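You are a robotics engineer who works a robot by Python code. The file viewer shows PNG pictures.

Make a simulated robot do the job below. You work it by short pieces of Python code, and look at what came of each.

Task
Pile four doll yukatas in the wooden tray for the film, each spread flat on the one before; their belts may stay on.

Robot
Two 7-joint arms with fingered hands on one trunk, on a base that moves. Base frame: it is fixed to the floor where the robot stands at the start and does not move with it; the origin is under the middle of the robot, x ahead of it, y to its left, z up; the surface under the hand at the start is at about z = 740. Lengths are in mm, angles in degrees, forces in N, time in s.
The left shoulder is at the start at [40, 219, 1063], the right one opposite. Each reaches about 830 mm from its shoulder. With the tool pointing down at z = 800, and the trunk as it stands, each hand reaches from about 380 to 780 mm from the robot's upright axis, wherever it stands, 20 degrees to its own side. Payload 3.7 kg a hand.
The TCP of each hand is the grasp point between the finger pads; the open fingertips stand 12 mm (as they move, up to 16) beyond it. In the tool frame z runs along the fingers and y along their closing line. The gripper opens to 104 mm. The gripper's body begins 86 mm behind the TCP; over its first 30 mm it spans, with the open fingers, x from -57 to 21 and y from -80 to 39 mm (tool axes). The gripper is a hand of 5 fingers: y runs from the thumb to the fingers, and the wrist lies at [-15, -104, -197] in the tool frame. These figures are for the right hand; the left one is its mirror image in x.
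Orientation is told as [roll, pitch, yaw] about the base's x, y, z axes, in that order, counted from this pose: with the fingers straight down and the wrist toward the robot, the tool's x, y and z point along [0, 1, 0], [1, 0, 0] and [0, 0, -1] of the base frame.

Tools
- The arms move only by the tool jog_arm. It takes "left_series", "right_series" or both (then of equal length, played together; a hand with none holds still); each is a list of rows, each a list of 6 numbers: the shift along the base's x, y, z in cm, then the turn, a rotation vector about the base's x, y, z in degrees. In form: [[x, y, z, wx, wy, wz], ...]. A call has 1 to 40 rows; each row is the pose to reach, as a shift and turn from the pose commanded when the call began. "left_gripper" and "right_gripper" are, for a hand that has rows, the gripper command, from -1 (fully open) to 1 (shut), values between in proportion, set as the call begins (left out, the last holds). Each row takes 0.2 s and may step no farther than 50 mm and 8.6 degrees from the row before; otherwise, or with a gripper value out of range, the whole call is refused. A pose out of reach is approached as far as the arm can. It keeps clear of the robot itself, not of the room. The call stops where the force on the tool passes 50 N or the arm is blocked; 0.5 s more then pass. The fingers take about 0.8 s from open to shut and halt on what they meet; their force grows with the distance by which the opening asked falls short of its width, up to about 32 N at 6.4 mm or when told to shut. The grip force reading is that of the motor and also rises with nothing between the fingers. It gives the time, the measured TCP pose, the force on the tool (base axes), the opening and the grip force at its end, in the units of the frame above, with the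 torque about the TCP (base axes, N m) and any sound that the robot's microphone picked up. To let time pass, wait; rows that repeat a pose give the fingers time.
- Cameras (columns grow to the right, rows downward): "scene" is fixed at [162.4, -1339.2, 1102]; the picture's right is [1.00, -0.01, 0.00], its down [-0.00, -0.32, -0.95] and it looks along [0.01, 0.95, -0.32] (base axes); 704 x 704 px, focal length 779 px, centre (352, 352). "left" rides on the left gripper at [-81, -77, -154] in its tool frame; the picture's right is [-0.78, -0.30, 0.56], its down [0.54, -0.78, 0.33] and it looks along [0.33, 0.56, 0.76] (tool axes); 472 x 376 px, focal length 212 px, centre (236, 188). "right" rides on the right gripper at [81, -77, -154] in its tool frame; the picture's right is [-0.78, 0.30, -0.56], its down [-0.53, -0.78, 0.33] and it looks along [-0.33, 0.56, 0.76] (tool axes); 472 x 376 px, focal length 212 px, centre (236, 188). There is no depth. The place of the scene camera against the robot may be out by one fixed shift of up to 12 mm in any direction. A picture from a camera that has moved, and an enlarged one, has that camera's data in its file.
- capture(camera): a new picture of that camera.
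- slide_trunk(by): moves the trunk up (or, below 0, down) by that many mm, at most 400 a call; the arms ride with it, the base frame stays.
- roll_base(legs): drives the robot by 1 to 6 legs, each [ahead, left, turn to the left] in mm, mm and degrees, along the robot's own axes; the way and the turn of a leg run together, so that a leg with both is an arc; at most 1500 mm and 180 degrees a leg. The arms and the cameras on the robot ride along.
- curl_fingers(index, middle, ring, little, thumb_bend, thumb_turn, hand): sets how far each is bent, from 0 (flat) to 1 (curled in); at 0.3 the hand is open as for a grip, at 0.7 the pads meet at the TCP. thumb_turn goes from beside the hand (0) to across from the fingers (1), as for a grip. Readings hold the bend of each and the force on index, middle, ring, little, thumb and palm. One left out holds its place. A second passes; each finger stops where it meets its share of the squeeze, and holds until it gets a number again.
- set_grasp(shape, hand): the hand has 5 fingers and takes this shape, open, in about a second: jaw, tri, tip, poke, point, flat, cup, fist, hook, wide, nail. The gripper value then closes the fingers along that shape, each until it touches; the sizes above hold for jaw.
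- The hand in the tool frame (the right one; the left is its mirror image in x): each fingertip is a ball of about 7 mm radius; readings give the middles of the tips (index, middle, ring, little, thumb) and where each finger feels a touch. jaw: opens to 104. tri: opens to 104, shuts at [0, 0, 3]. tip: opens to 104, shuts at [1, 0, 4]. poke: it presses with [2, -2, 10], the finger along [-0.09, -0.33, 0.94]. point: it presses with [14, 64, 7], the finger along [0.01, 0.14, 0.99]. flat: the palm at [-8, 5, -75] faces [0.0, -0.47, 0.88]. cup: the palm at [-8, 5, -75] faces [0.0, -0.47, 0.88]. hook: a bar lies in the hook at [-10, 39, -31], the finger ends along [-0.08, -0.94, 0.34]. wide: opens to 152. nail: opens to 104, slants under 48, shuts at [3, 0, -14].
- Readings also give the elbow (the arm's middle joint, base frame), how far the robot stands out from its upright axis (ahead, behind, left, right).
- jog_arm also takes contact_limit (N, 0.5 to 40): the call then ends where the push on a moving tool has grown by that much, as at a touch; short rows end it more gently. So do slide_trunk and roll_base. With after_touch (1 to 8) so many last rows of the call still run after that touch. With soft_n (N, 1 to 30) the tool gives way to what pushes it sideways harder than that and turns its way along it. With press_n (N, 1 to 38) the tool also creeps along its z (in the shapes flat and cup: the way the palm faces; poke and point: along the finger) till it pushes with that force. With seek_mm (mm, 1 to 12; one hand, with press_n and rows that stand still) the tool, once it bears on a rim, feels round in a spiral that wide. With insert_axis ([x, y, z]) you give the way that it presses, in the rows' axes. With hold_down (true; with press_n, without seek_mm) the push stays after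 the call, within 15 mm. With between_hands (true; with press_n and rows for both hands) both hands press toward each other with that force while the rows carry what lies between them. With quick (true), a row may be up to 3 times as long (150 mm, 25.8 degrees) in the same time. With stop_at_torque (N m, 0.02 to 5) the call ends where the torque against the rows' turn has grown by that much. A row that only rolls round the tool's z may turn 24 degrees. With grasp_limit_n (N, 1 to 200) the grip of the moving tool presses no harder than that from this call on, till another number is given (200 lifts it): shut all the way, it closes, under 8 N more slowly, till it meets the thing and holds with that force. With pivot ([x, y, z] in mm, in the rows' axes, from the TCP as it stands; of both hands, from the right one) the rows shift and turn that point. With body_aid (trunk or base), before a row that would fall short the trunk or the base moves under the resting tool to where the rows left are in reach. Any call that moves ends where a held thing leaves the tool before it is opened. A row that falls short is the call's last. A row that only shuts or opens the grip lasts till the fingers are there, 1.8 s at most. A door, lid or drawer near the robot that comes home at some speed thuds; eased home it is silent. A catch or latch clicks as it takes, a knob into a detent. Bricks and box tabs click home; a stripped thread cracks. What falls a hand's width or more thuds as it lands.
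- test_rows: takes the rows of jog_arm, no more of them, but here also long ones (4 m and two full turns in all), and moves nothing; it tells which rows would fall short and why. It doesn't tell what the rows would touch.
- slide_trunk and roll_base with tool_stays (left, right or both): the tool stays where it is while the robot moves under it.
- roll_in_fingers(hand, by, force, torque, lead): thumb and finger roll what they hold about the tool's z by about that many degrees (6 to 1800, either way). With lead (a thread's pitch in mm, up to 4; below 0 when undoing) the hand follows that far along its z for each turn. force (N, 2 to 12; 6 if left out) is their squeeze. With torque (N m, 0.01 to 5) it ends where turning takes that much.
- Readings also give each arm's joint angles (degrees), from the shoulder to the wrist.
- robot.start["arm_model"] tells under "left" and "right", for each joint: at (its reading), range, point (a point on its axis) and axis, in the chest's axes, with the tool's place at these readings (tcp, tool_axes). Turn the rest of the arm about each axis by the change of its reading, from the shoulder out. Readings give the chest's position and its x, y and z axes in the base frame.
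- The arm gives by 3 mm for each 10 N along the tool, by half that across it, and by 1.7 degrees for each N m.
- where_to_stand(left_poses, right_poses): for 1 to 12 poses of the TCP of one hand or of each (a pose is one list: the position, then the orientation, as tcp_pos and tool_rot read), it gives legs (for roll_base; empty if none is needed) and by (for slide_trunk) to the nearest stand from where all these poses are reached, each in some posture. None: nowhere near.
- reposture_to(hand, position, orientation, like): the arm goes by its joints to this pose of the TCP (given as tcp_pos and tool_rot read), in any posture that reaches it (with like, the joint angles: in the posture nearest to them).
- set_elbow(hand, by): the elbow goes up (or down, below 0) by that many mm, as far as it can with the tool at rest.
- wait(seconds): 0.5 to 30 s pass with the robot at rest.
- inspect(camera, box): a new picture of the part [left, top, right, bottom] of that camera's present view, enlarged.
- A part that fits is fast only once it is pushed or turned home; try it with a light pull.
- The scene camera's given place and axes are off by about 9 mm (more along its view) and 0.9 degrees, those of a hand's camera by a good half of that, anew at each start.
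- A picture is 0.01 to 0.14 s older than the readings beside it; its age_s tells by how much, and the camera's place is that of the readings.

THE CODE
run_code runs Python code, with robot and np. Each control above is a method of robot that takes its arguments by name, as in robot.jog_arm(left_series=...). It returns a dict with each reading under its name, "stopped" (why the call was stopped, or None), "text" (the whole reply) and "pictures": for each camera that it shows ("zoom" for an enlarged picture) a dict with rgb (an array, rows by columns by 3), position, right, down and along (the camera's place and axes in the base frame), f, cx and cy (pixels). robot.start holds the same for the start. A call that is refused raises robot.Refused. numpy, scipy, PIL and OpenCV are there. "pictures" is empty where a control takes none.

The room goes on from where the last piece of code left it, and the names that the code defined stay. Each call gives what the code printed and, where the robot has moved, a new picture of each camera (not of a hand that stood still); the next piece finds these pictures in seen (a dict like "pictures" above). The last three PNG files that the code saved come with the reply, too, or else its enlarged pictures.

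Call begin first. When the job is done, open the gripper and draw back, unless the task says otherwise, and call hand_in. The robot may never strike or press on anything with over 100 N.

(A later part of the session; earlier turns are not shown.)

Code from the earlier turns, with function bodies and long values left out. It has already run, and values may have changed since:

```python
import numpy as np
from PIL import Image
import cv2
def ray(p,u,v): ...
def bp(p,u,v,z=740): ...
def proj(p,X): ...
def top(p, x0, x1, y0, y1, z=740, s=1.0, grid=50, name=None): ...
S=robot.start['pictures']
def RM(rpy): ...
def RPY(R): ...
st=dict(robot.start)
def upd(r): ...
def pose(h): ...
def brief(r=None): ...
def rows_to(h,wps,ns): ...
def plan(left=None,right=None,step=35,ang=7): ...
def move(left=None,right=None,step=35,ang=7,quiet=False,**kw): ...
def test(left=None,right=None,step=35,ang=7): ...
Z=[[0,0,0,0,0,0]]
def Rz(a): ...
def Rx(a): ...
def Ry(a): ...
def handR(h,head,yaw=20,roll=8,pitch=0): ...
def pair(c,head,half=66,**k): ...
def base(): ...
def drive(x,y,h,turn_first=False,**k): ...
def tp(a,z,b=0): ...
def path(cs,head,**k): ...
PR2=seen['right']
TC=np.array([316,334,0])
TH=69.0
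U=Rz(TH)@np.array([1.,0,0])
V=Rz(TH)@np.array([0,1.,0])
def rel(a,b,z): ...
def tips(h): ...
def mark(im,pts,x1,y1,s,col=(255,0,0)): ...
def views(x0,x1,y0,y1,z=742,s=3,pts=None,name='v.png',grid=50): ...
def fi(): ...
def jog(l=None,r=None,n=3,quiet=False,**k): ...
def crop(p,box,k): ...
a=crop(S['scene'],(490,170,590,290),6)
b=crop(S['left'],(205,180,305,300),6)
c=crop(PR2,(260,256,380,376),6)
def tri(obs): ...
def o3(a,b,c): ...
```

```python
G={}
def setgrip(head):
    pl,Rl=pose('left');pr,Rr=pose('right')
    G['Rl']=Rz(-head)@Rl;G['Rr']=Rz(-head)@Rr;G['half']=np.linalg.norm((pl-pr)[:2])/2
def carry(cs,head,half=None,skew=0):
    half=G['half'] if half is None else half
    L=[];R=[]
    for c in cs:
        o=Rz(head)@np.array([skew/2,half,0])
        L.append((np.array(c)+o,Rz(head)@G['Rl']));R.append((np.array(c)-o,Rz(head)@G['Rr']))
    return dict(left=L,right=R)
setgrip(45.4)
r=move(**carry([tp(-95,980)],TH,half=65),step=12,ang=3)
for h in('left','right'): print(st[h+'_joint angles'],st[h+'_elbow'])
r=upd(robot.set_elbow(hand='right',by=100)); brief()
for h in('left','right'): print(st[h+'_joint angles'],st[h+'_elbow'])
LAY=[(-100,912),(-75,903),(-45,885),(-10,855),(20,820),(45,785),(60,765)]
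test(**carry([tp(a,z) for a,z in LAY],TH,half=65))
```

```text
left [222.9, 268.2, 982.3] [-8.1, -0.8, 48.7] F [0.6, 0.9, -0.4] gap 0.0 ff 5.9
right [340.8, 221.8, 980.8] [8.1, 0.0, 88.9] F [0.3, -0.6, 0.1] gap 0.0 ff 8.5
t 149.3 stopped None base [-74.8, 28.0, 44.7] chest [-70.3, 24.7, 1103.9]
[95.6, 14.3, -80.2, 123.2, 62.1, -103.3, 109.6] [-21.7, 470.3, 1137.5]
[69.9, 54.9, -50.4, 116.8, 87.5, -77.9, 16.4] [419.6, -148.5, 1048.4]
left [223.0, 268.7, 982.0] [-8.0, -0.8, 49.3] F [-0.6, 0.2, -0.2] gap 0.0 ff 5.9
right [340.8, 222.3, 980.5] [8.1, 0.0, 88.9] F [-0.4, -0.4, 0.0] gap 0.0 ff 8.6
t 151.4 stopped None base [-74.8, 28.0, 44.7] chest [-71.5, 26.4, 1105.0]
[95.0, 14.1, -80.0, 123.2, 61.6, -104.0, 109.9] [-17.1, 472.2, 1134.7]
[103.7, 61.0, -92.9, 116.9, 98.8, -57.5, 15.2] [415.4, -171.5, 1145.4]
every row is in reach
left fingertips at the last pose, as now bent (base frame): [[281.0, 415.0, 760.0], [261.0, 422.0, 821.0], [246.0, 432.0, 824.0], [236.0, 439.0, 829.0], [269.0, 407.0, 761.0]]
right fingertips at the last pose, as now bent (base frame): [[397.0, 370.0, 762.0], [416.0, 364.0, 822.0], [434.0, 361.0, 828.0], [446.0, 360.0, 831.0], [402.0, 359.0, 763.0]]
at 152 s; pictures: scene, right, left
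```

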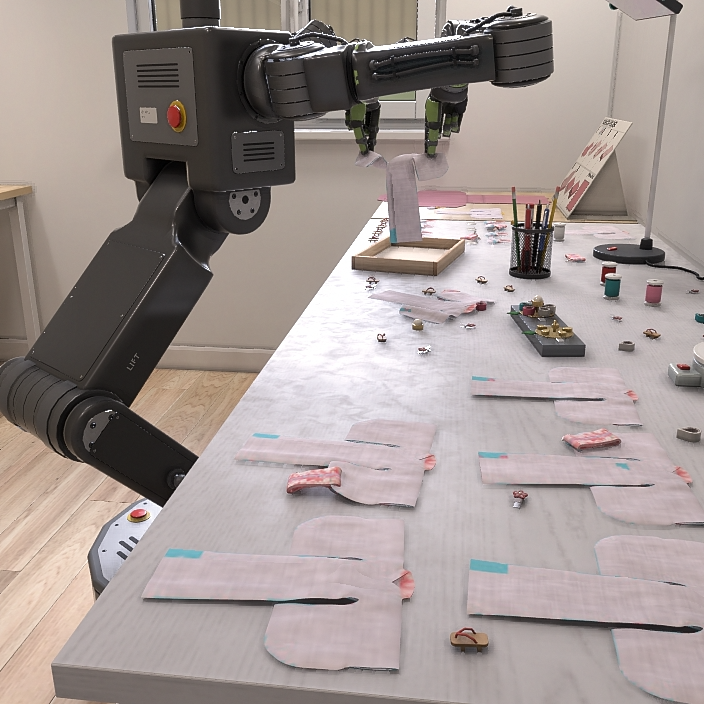

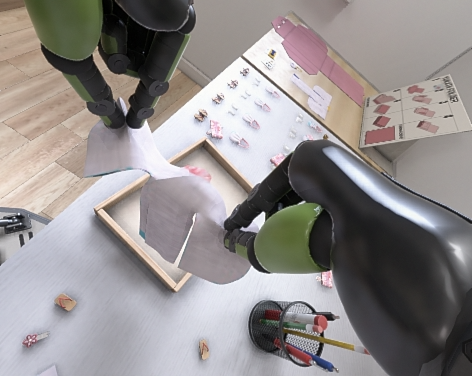

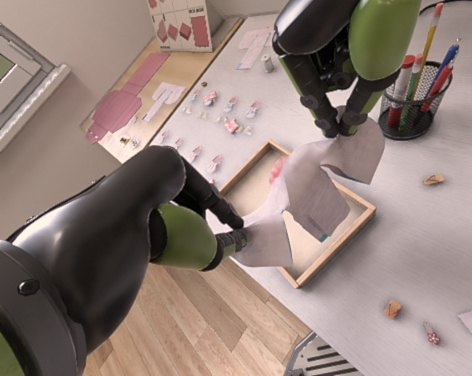

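```python
r=move(**carry([tp(-90,925)],TH,half=65),step=10,ang=3)
for h in('left','right'): print(st[h+'_joint angles'],st[h+'_elbow'])
def ttop(p,z=748,s=2.6,A=150,B=120,box=True):
    H=int(2*A*s);W=int(2*B*s)
    a=A-(np.arange(H)+.5)/s;b=B-(np.arange(W)+.5)/s
    aa,bb=np.meshgrid(a,b,indexing='ij')
    P=TC+aa[...,None]*U+bb[...,None]*V+np.array([0,0,z])
    uv=proj(p,P).astype(np.float32)
    im=cv2.remap(np.ascontiguousarray(p['rgb']),uv[...,0]-.5,uv[...,1]-.5,cv2.INTER_CUBIC)
    if box:
        cv2.rectangle(im,(int((B-82.5)*s),int((A-122.5)*s)),(int((B+82.5)*s),int((A+122.5)*s)),(0,120,255),1)
        for t in range(-100,101,50):
            cv2.putText(im,str(t),(2,int((A-t)*s)+4),0,0.4,(255,255,0),1); cv2.putText(im,str(t),(int((B-t)*s)-8,12),0,0.4,(255,255,0),1)
            for q in range(-100,101,50): cv2.drawMarker(im,(int((B-q)*s),int((A-t)*s)),(0,120,255),0,6,1)
    return im
def tviews(z=748,name='v.png',**k):
    Image.fromarray(np.hstack([ttop(robot.capture(camera=h)['pictures'][h],z,**k) for h in('left','right')])).save(name)
def zs(box=[335,150,485,300],name='z.png'):
    p=robot.inspect(camera='scene',box=box)['pictures']['zoom']; Image.fromarray(p['rgb']).save(name); return p
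tviews(758); zs();
```

```text
left [221.2, 275.4, 924.8] [-8.0, -0.8, 48.8] F [-0.2, 0.1, -0.1] gap 0.0 ff 5.7
right [346.1, 226.3, 924.1] [8.2, 0.2, 89.4] F [-0.3, 0.8, 0.3] gap 0.0 ff 7.9
t 154.1 stopped None base [-74.8, 28.0, 44.7] chest [-71.2, 26.0, 1110.4]
[92.4, 15.9, -90.7, 125.1, 54.1, -96.7, 113.8] [-27.9, 476.6, 1123.6]
[97.1, 60.9, -96.9, 116.7, 92.3, -50.2, 14.0] [418.0, -166.7, 1128.4]
at 155 s; pictures: scene, right, left, v.png, z.png
```

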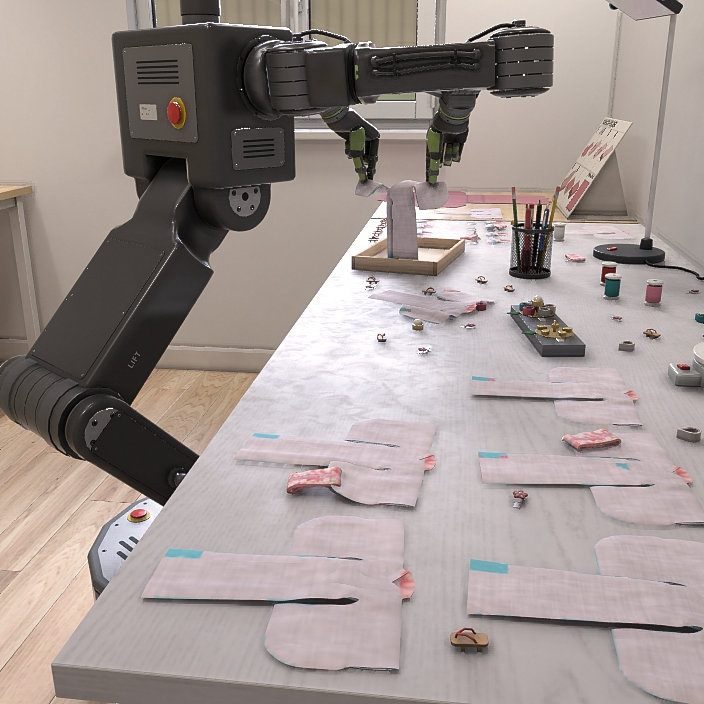

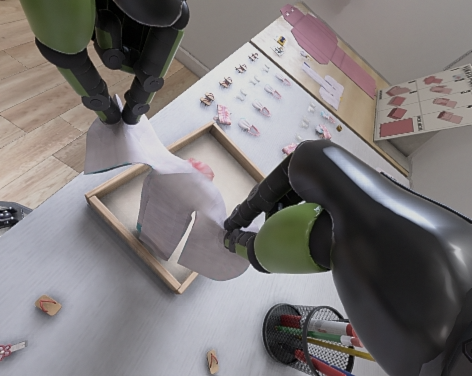

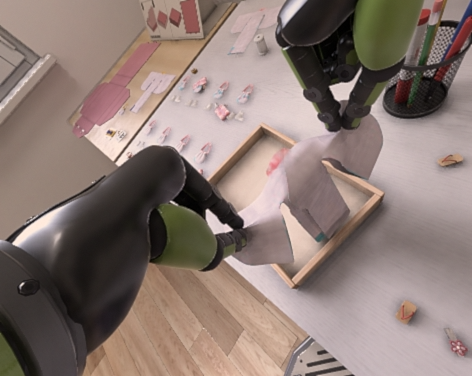

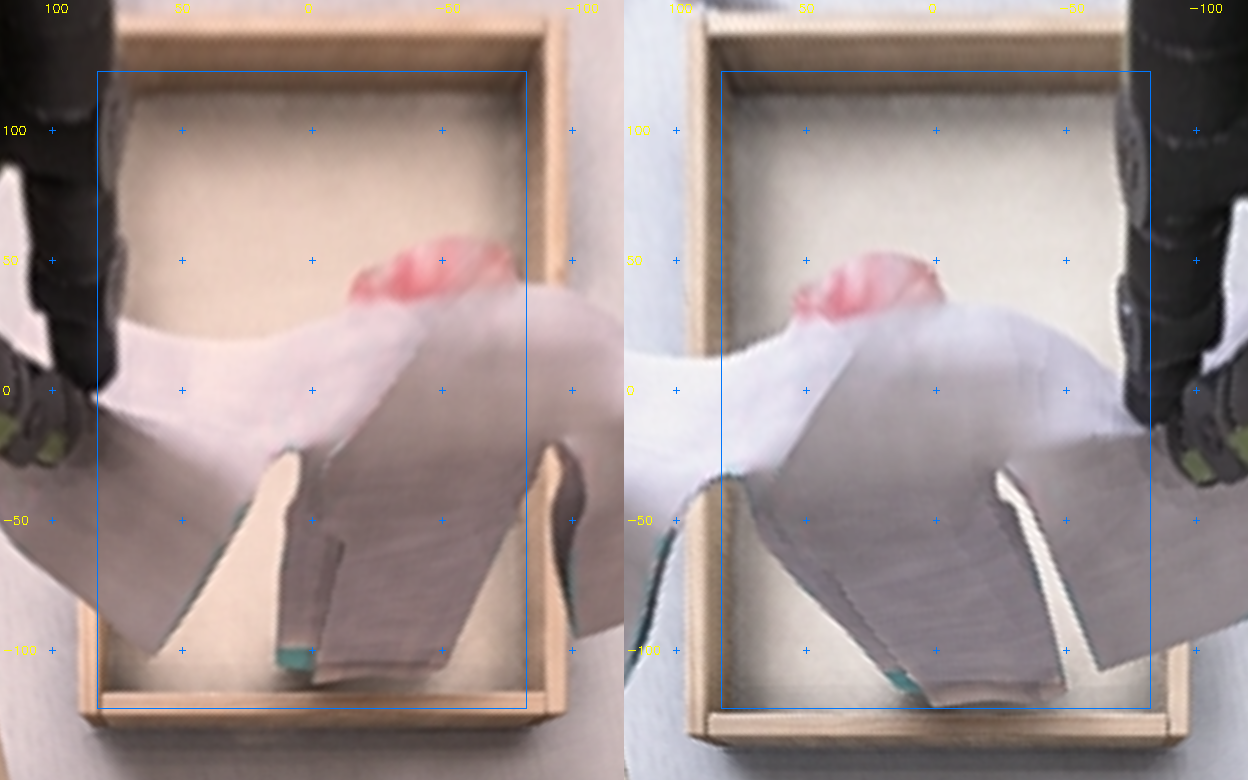

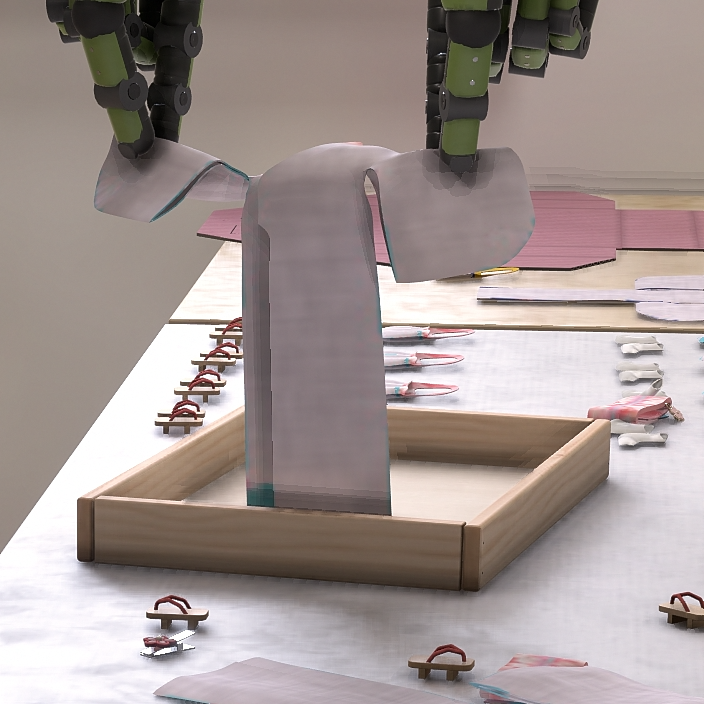

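```python
r=move(**carry([tp(-88,925,14),tp(-86,910,14),tp(-65,900,12),tp(-40,882,10),tp(-10,855,8)],TH,half=65),step=8,ang=3)
for h in('left','right'): print(st[h+'_joint angles'],st[h+'_elbow'])
tviews(748); zs();
```

```text
left [245.7, 346.9, 853.9] [-8.7, -0.6, 49.1] F [-0.2, 0.5, 1.0] gap 0.0 ff 6.3
right [365.5, 302.5, 856.4] [7.9, 0.3, 88.8] F [0.9, 0.1, 1.2] gap 0.0 ff 8.6
t 158.5 stopped None base [-74.8, 28.0, 44.7] chest [-71.4, 26.9, 1104.8]
[86.8, 24.1, -98.1, 116.4, 44.2, -82.0, 105.4] [-67.6, 498.9, 1082.5]
[90.3, 46.4, -100.3, 100.1, 88.9, -42.6, 12.1] [425.9, -91.3, 1102.6]
at 159 s; pictures: scene, right, left, v.png, z.png
```

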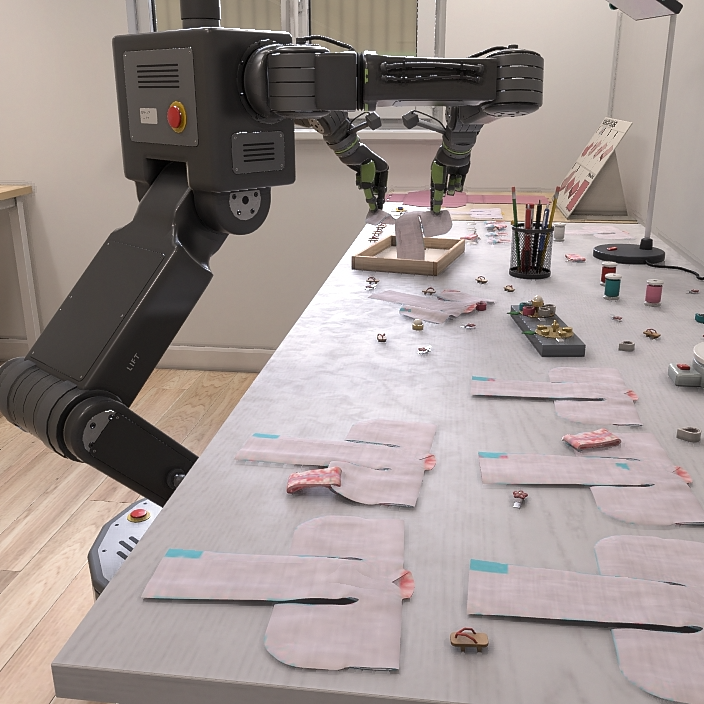

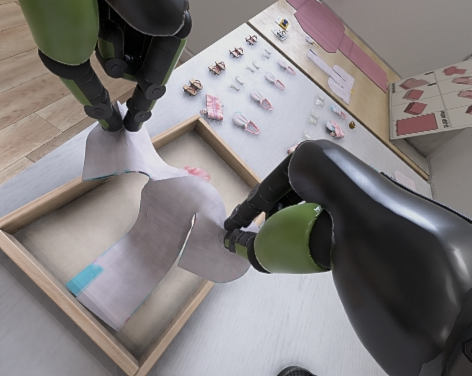

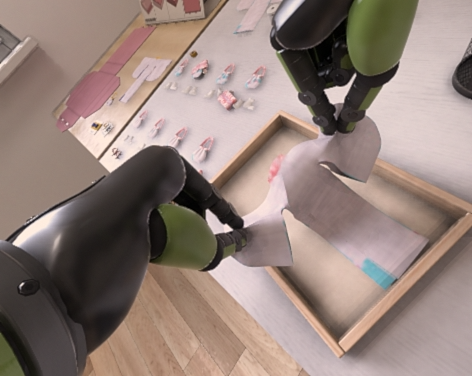

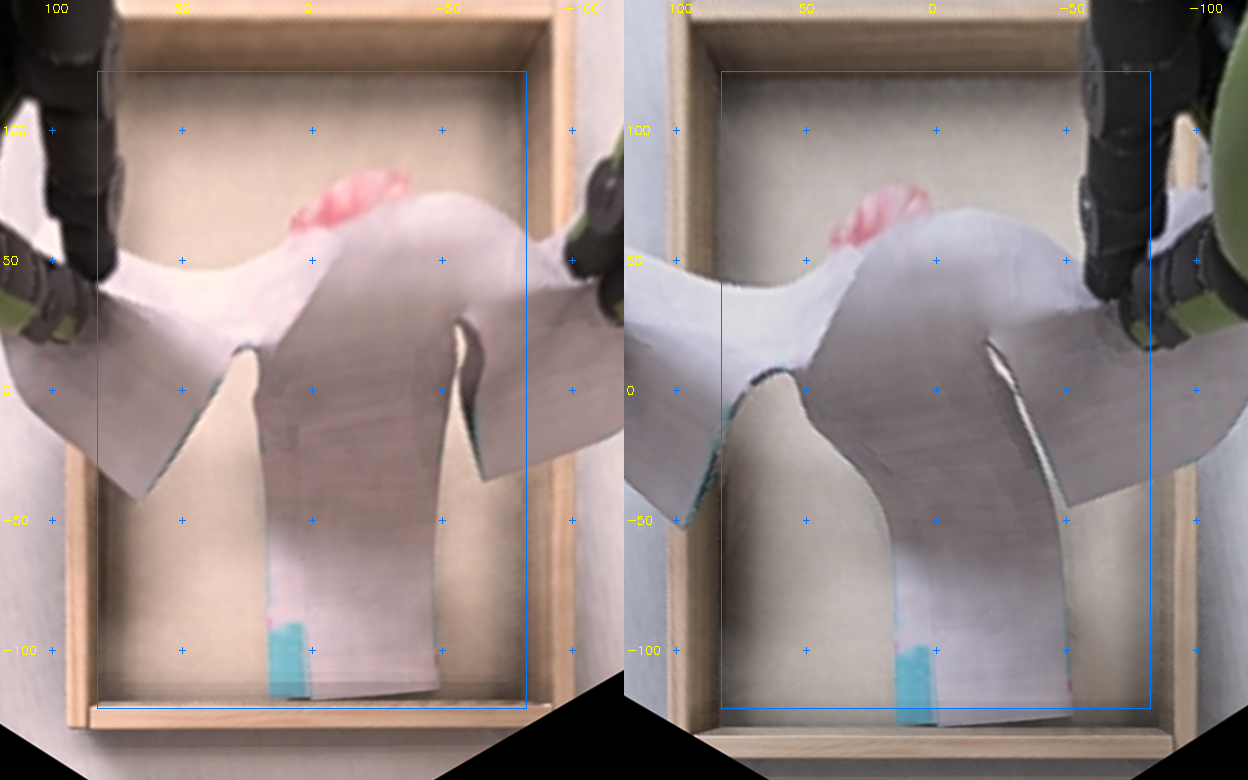

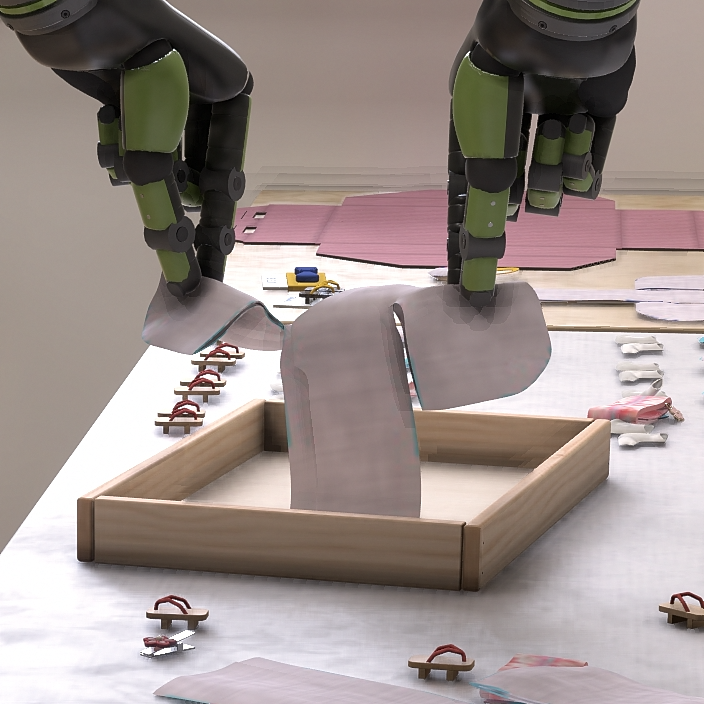

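```python
r=move(**carry([tp(20,828,14),tp(45,805,14),tp(58,792,10)],TH,half=65),step=8,ang=3)
for h in('left','right'): print(st[h+'_joint angles'],st[h+'_elbow'])
tviews(750); zs();
```

```text
left [266.1, 417.8, 792.8] [-8.4, -1.0, 49.1] F [0.2, -1.8, 0.8] gap 0.0 ff 5.6
right [388.7, 369.7, 791.0] [8.1, 0.4, 88.9] F [0.4, 0.8, -0.2] gap 0.0 ff 7.8
t 162.3 stopped None base [-74.8, 28.0, 44.7] chest [-71.5, 27.3, 1104.8]
[81.7, 27.3, -102.3, 103.5, 38.6, -68.1, 98.2] [-87.0, 501.1, 1058.8]
[81.2, 33.1, -97.9, 78.3, 93.0, -39.1, 0.6] [411.7, -20.4, 1060.2]
at 162 s; pictures: scene, right, left, v.png, z.png
```

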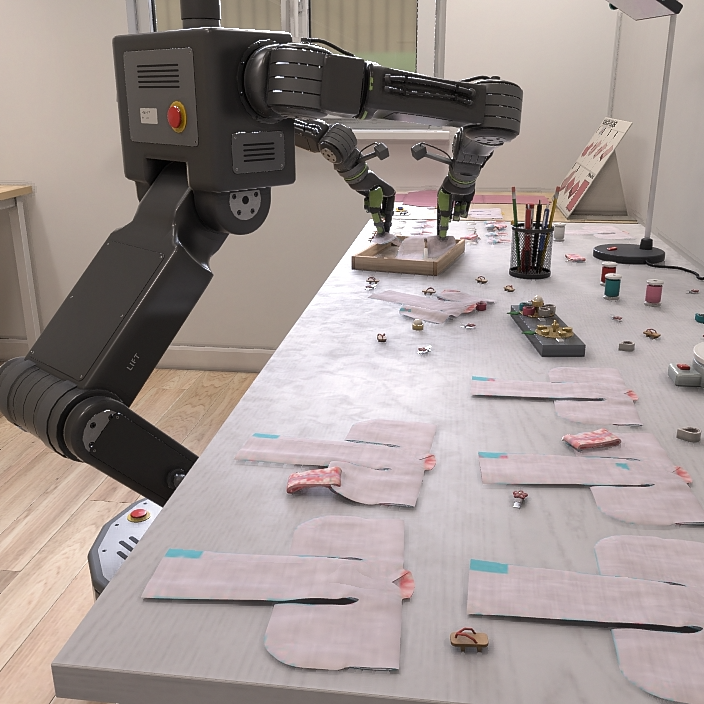

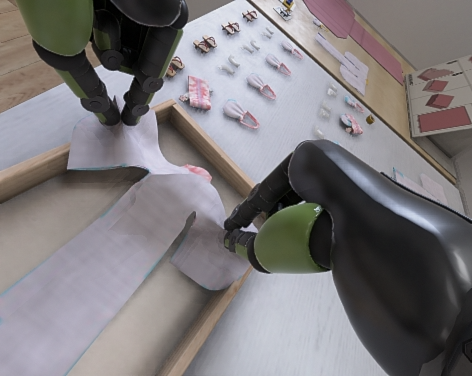

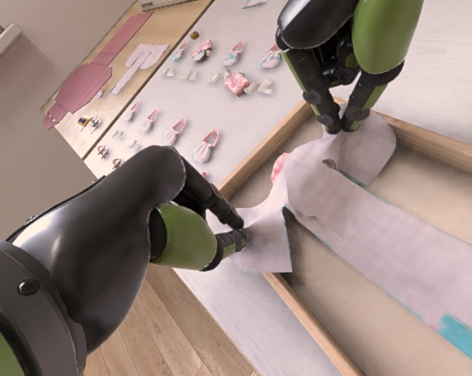

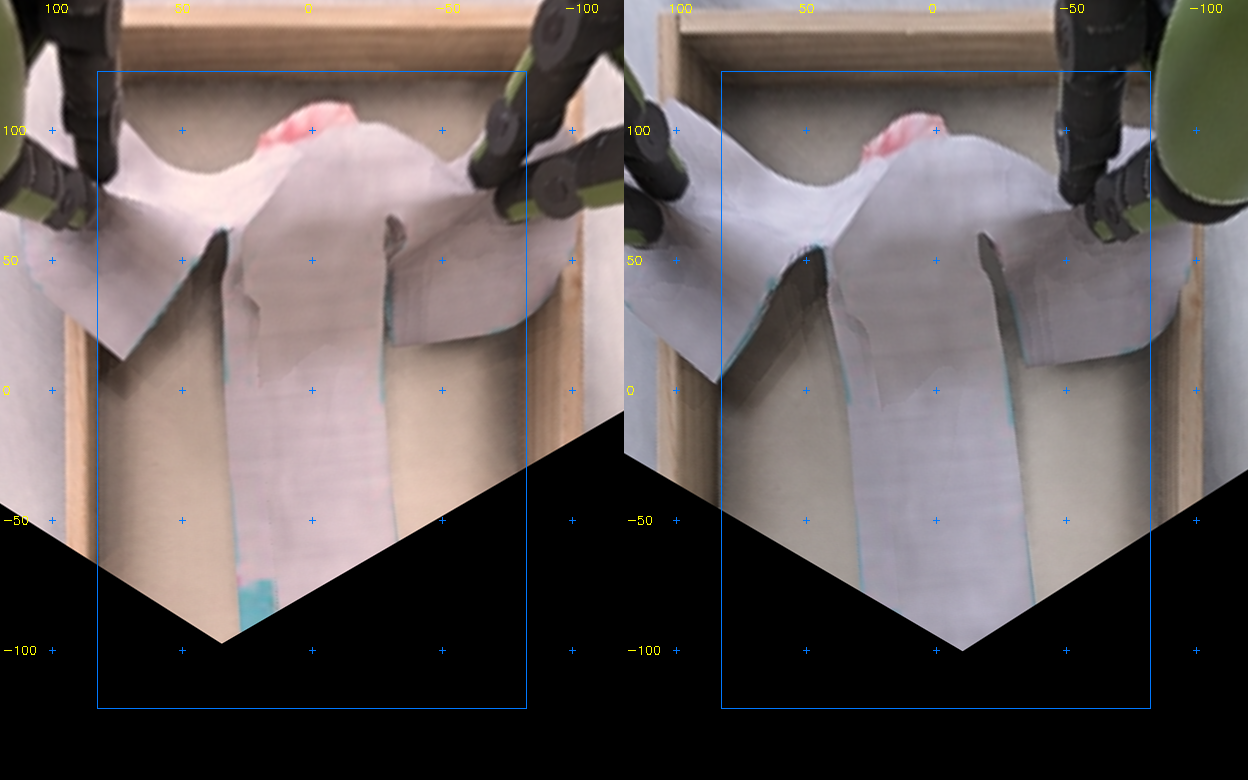

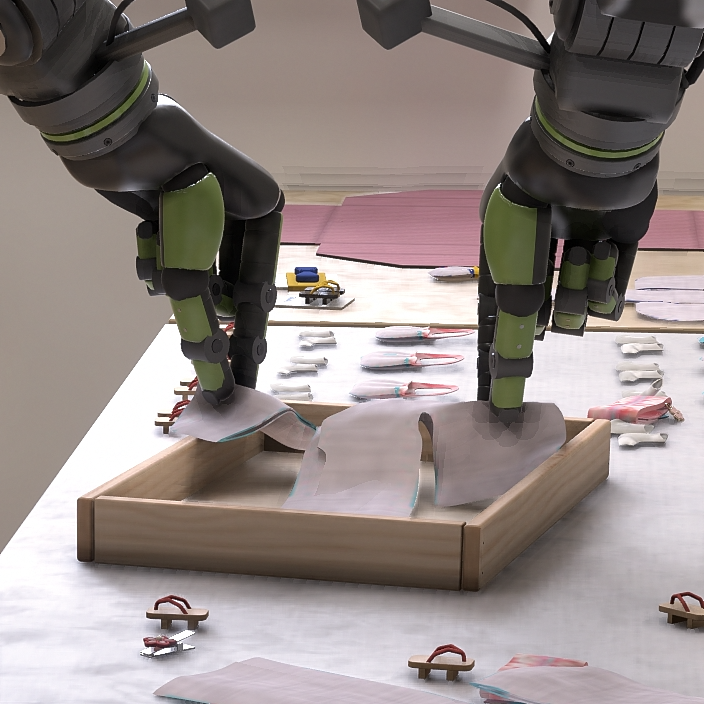

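```python
r=move(**carry([tp(62,785,3),tp(63,770,2.5)],TH,half=60.5),step=4,ang=3,contact_limit=3)
tviews(750,name='v0.png')
r=upd(robot.jog_arm(left_series=Z*5,right_series=Z*5,left_gripper=0.65,right_gripper=0.65)); brief()
tviews(750); zs();
```

```text
left [278.8, 413.5, 769.5] [-7.9, -0.6, 49.3] F [-0.6, 0.6, 0.5] gap 0.0 ff 5.8
right [391.8, 372.3, 770.8] [8.1, -0.1, 89.0] F [0.1, -0.4, 0.0] gap 0.0 ff 7.8
t 164.6 stopped None base [-74.8, 28.0, 44.7] chest [-71.3, 27.3, 1107.4]
left [278.9, 413.6, 769.6] [-7.9, -0.6, 49.3] F [0.7, -0.5, 0.5] gap 21.7 ff 0.0
right [392.2, 371.7, 769.1] [8.1, -0.1, 88.9] F [-0.4, 0.5, 0.0] gap 17.5 ff 0.1
t 166.3 stopped None base [-74.8, 28.0, 44.7] chest [-71.3, 27.3, 1107.4]
at 166 s; pictures: scene, right, left, v0.png, v.png, z.png
```

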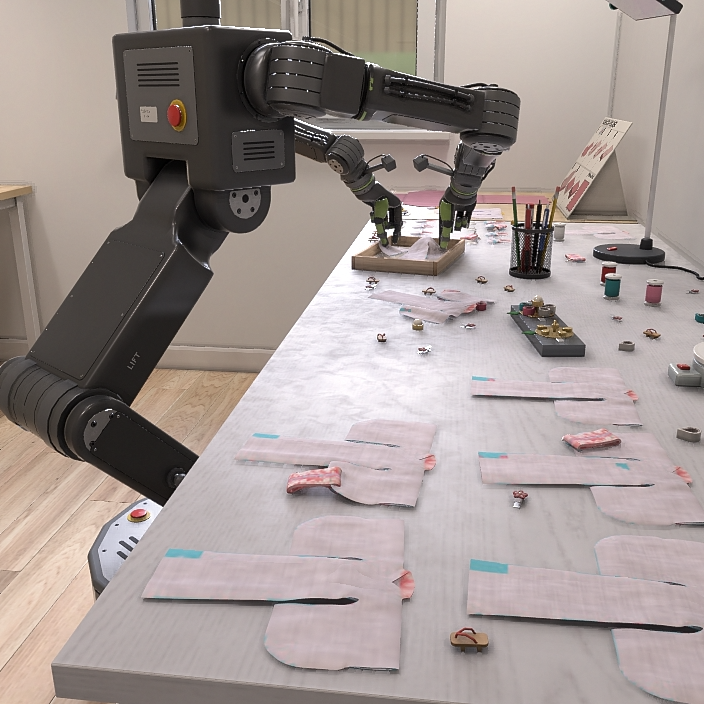

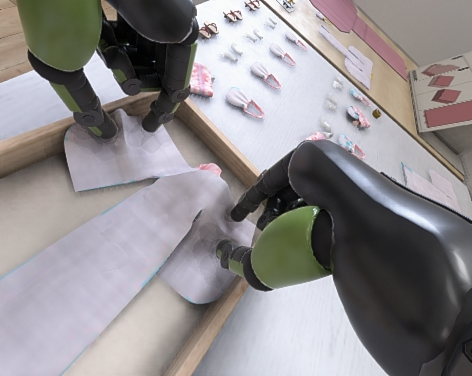

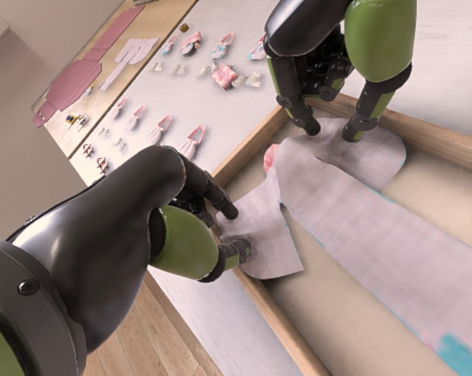

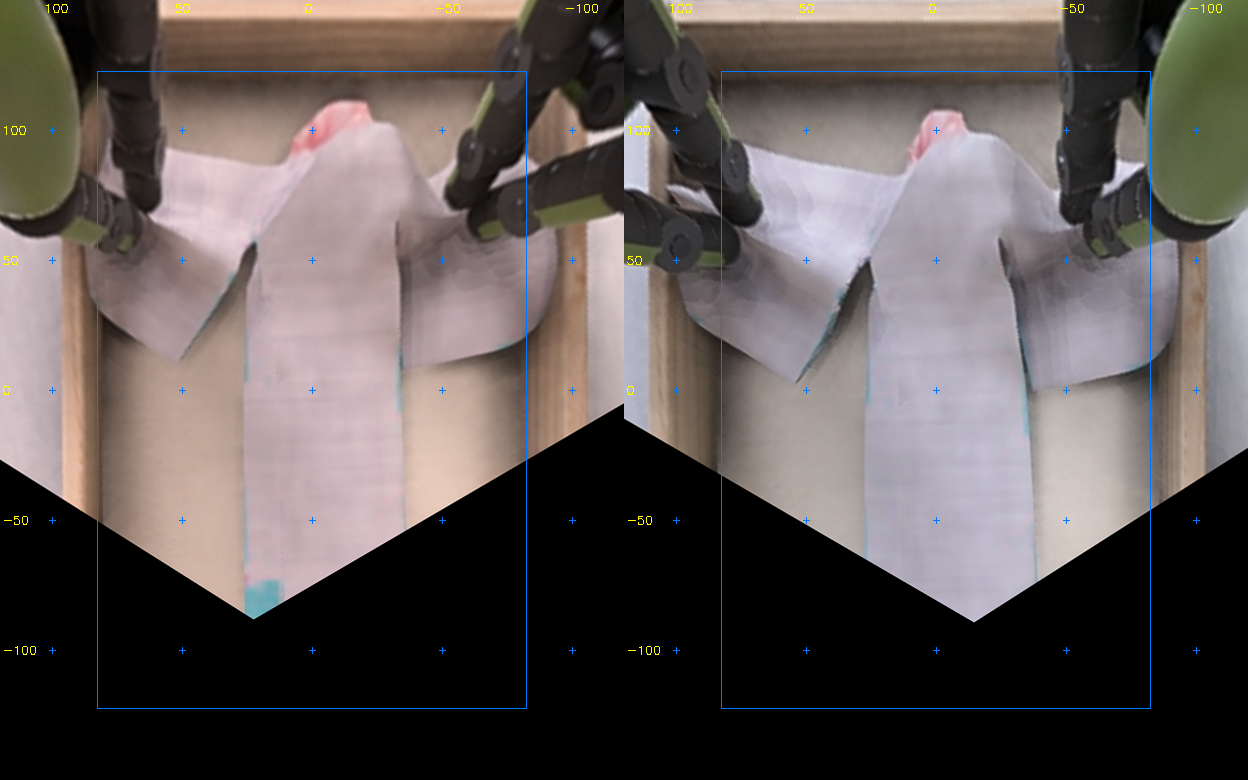

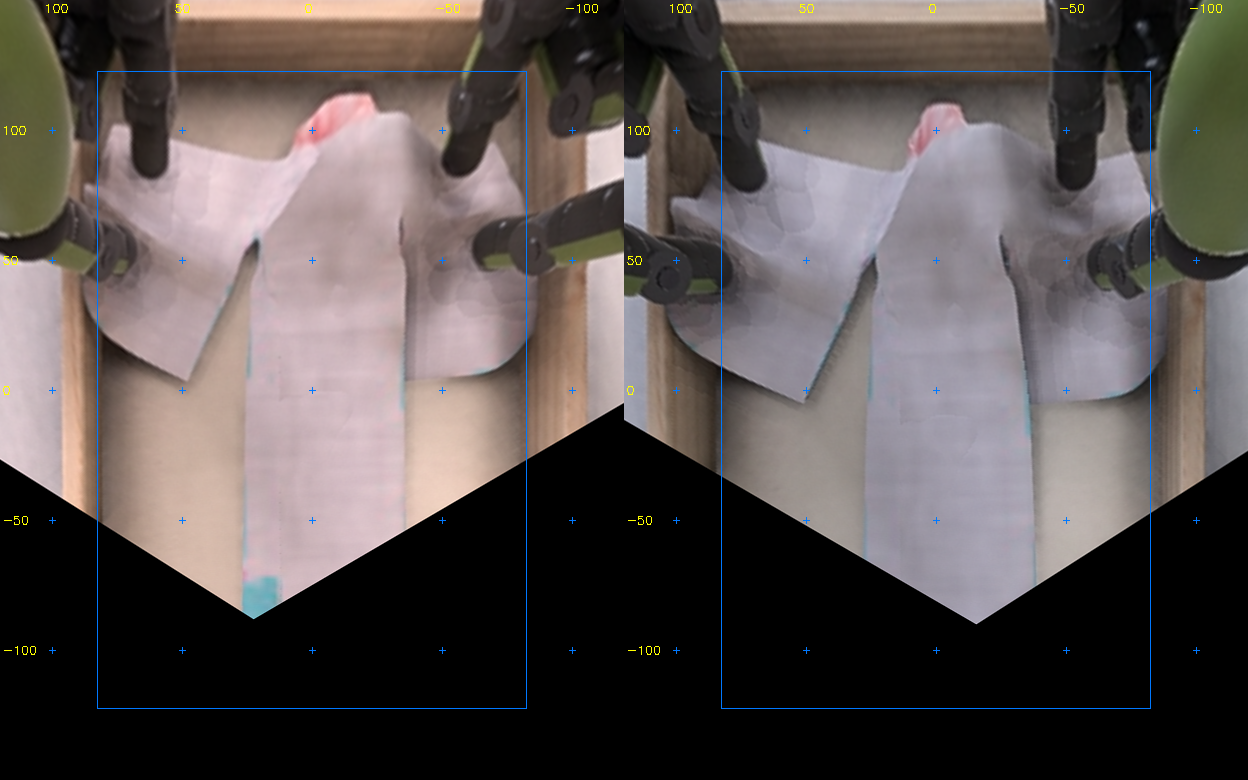

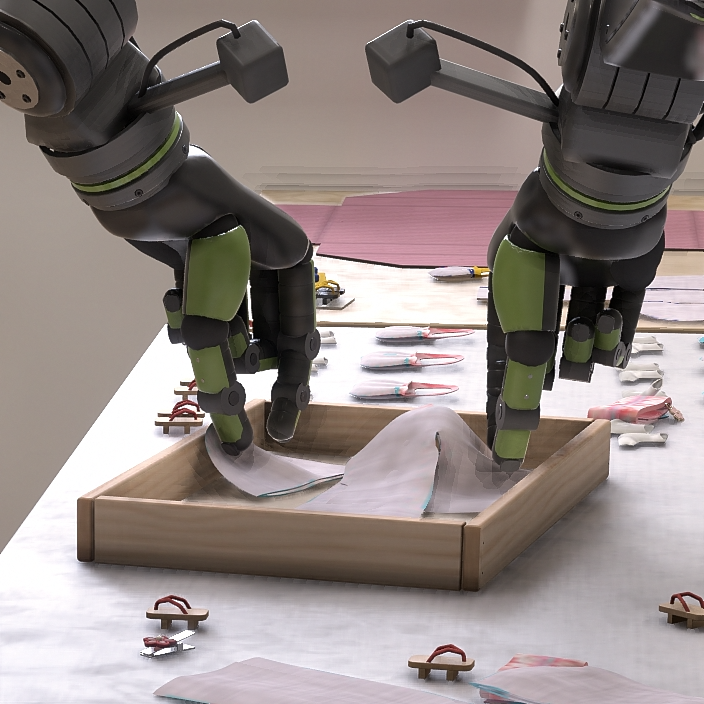

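```python
jog([0,0,30],[0,0,30],n=5,quiet=True)
r=move(**carry([tp(55,860,0)],TH,half=85),step=15,ang=3)
tviews(750); zs([340,190,480,290]);
```

```text
left [255.8, 414.8, 861.2] [-8.3, -1.0, 49.2] F [-0.4, -0.1, -0.4] gap 21.7 ff 0.1
right [413.0, 354.5, 860.1] [8.1, 0.4, 89.5] F [0.2, 0.2, 0.2] gap 17.5 ff 0.0
t 169.8 stopped None base [-74.8, 28.0, 44.7] chest [-72.0, 27.7, 1105.5]
at 170 s; pictures: scene, right, left, v.png, z.png
```

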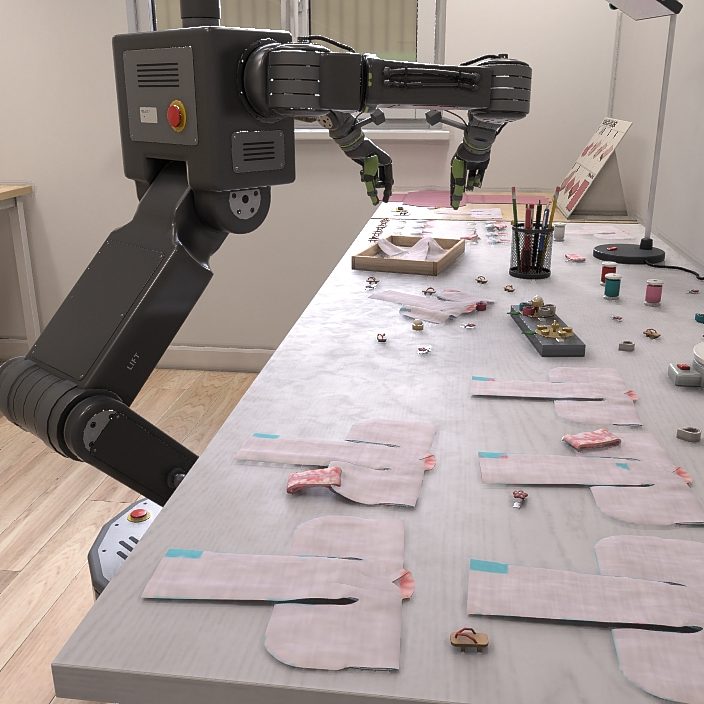

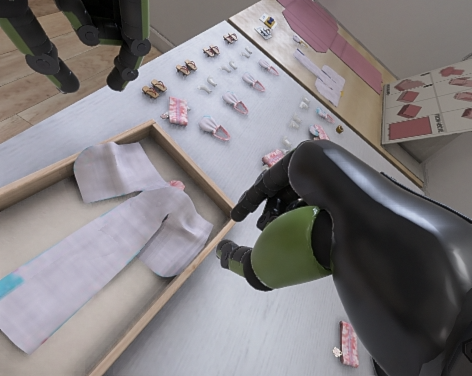

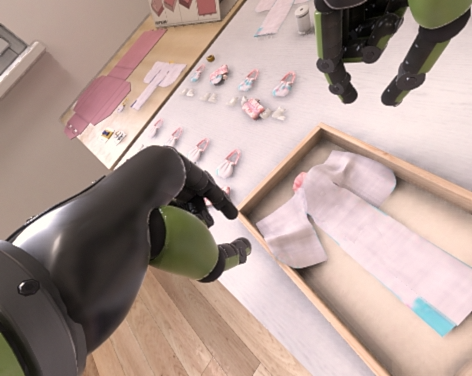

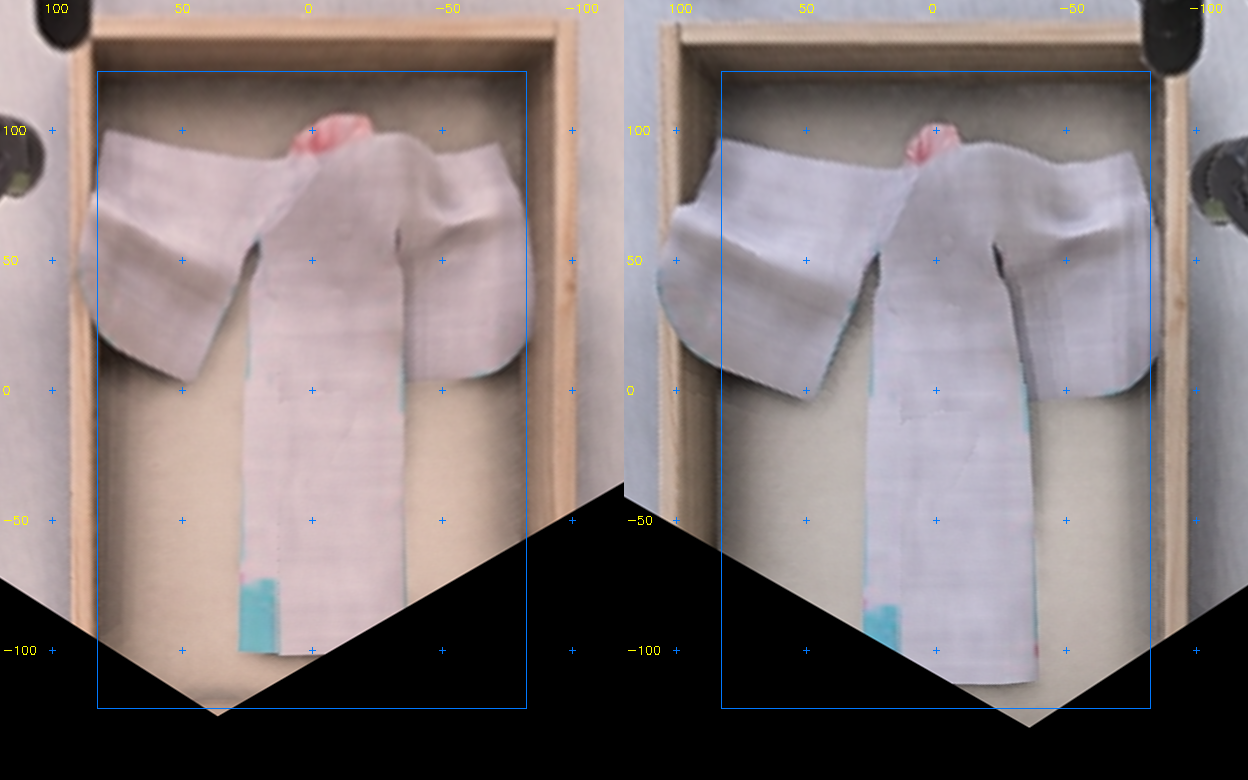

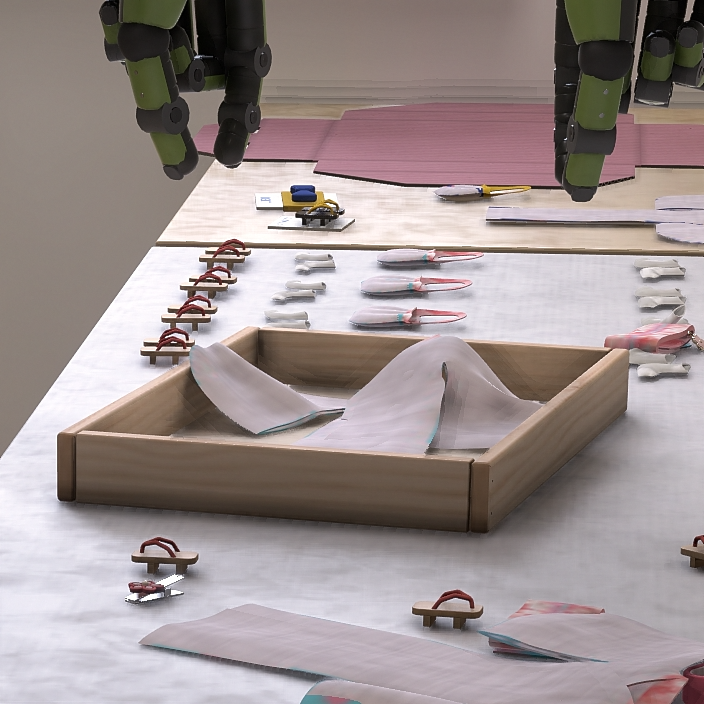

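```python
RR=handR('right',TH,yaw=5,roll=4)@Rx(-0.7)
r=move(left=(tp(40,880,115),None),right=(tp(68,800,-61),RR),step=15,ang=4,right_gripper=0.35)
r=move(right=(tp(68,766,-61),RR),step=5,contact_limit=3)
print(st['right_elbow'])
tviews(750); zs([340,190,480,290]);
```

```text
left [223.1, 412.6, 882.9] [-8.3, -0.9, 49.2] F [-1.2, -0.2, -0.8] gap 21.7 ff 0.1
right [402.9, 376.8, 803.3] [4.3, -0.5, 74.0] F [0.1, -0.2, 0.7] gap 32.7 ff 0.1
t 171.9 stopped None base [-74.8, 28.0, 44.7] chest [-72.1, 27.9, 1105.2]
left [222.9, 412.1, 882.7] [-8.3, -0.9, 49.2] F [-0.4, -0.3, -0.1] gap 21.7 ff 0.1
right [396.1, 375.7, 765.9] [3.8, -0.7, 73.9] F [0.4, -0.1, -0.5] gap 32.7 ff 0.0
t 174.0 stopped None base [-74.8, 28.0, 44.7] chest [-72.1, 27.9, 1105.2]
[412.7, -13.8, 1063.0]
at 174 s; pictures: scene, right, left, v.png, z.png
```

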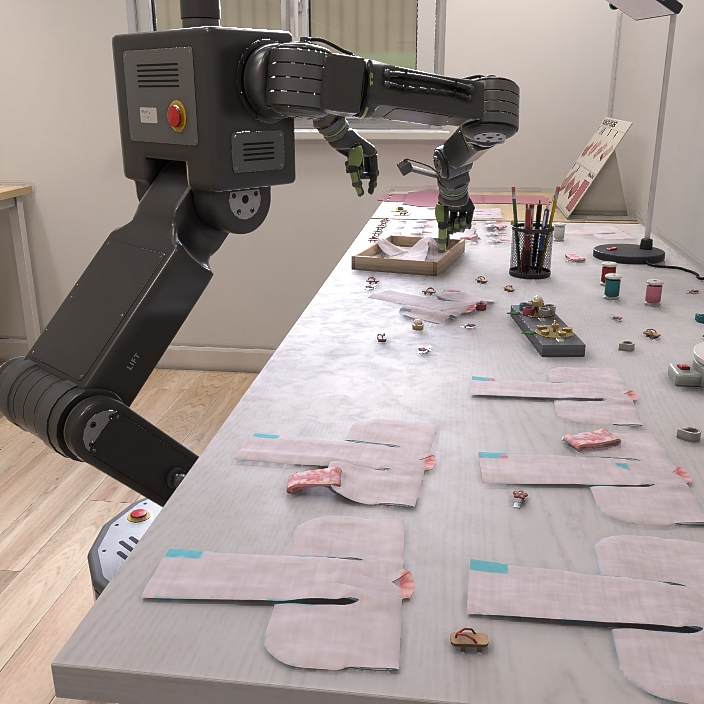

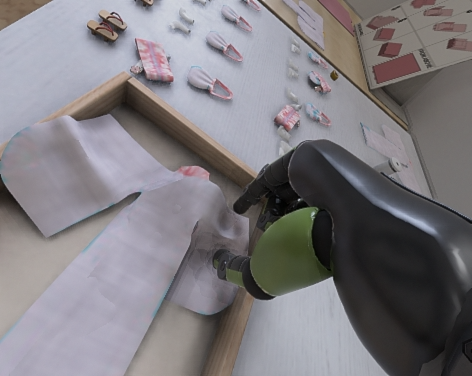

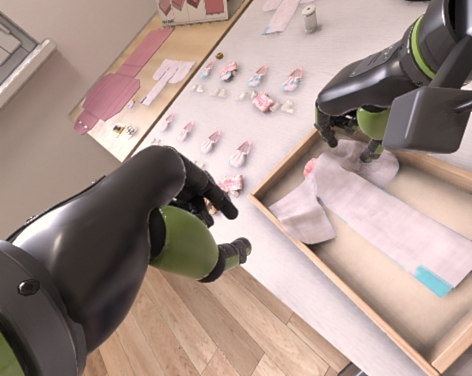

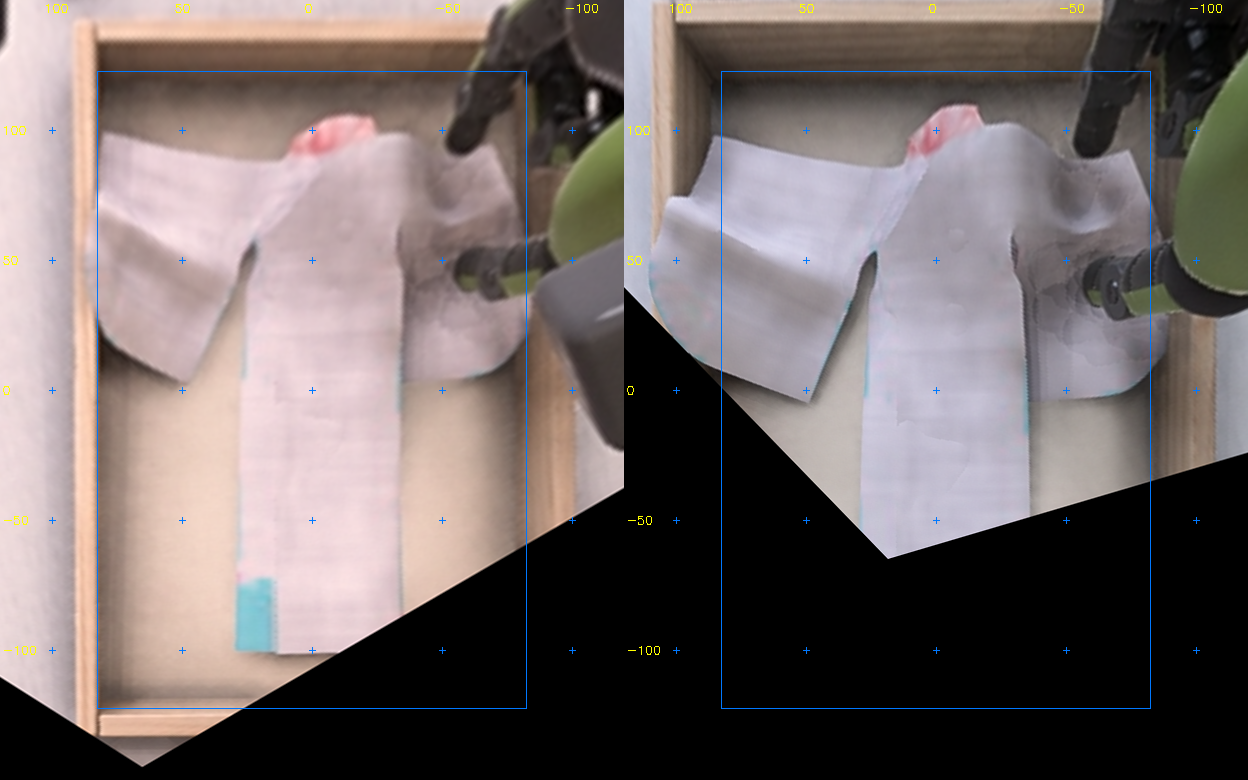

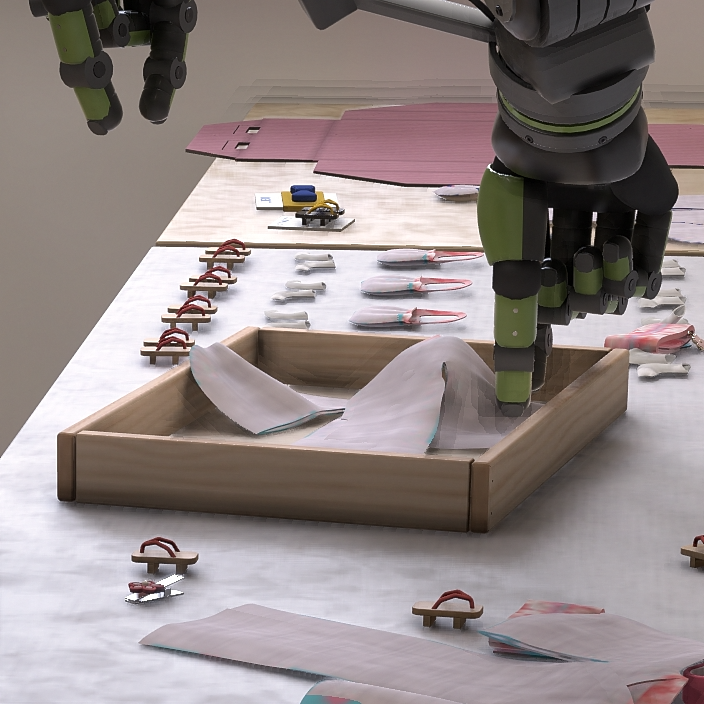

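```python
def tc(h):
    p=pose(h)[0]; return np.round([(p-TC)@U,(p-TC)@V,p[2]],1)
r=move(right=(tp(65,764,-63),RR),step=5,quiet=True)
r=upd(robot.jog_arm(right_series=Z*10,press_n=4)); brief(); print(tc('right'))
r=upd(robot.jog_arm(right_series=Z*10,press_n=4,right_gripper=1,grasp_limit_n=6)); brief(); fi()
tviews(750,name='v0.png')
jog(None,[0,0,18],n=4)
tviews(750); zs([340,190,480,290]);
```

```text
left [223.3, 412.8, 880.9] [-8.3, -0.9, 49.2] F [-0.1, -0.9, -0.4] gap 21.7 ff 0.1
right [397.3, 372.5, 757.6] [3.8, -0.6, 73.9] F [0.4, -1.1, 4.0] gap 33.0 ff 0.0
t 176.8 stopped None base [-74.8, 28.0, 44.7] chest [-71.9, 26.9, 1106.2]
[ 65.1 -62.1 757.6]
left [223.3, 413.0, 880.9] [-8.3, -0.9, 49.2] F [-0.3, -0.1, -0.5] gap 21.7 ff 0.0
right [397.4, 372.9, 758.0] [3.9, -0.9, 73.9] F [0.4, 1.5, 3.7] gap 0.0 ff 5.9
t 179.3 stopped None base [-74.8, 28.0, 44.7] chest [-71.8, 27.2, 1106.2]
left [0.07, 0.04, 0.0] [0.1, 0.1, 0.0, 0.0, 0.1, 0.0] [0.3, 16.4, 2.2] [0.8, -16.2, 3.0]
right [-0.27, -0.61, 4.01] [0.0, 0.1, 0.1, 0.0, 0.1, 0.1] [2.4, 4.2, 3.9] [0.0, -10.4, 3.9]
left [223.4, 413.0, 880.9] [-8.3, -0.9, 49.2] F [0.2, 0.7, -0.4] gap 21.7 ff 0.0
right [396.8, 371.9, 773.3] [4.1, -1.0, 73.9] F [-0.3, -0.2, 0.4] gap 0.0 ff 6.3
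t 180.5 stopped None base [-74.8, 28.0, 44.7] chest [-71.6, 27.3, 1106.2]
at 181 s; pictures: scene, right, v0.png, v.png, z.png
```

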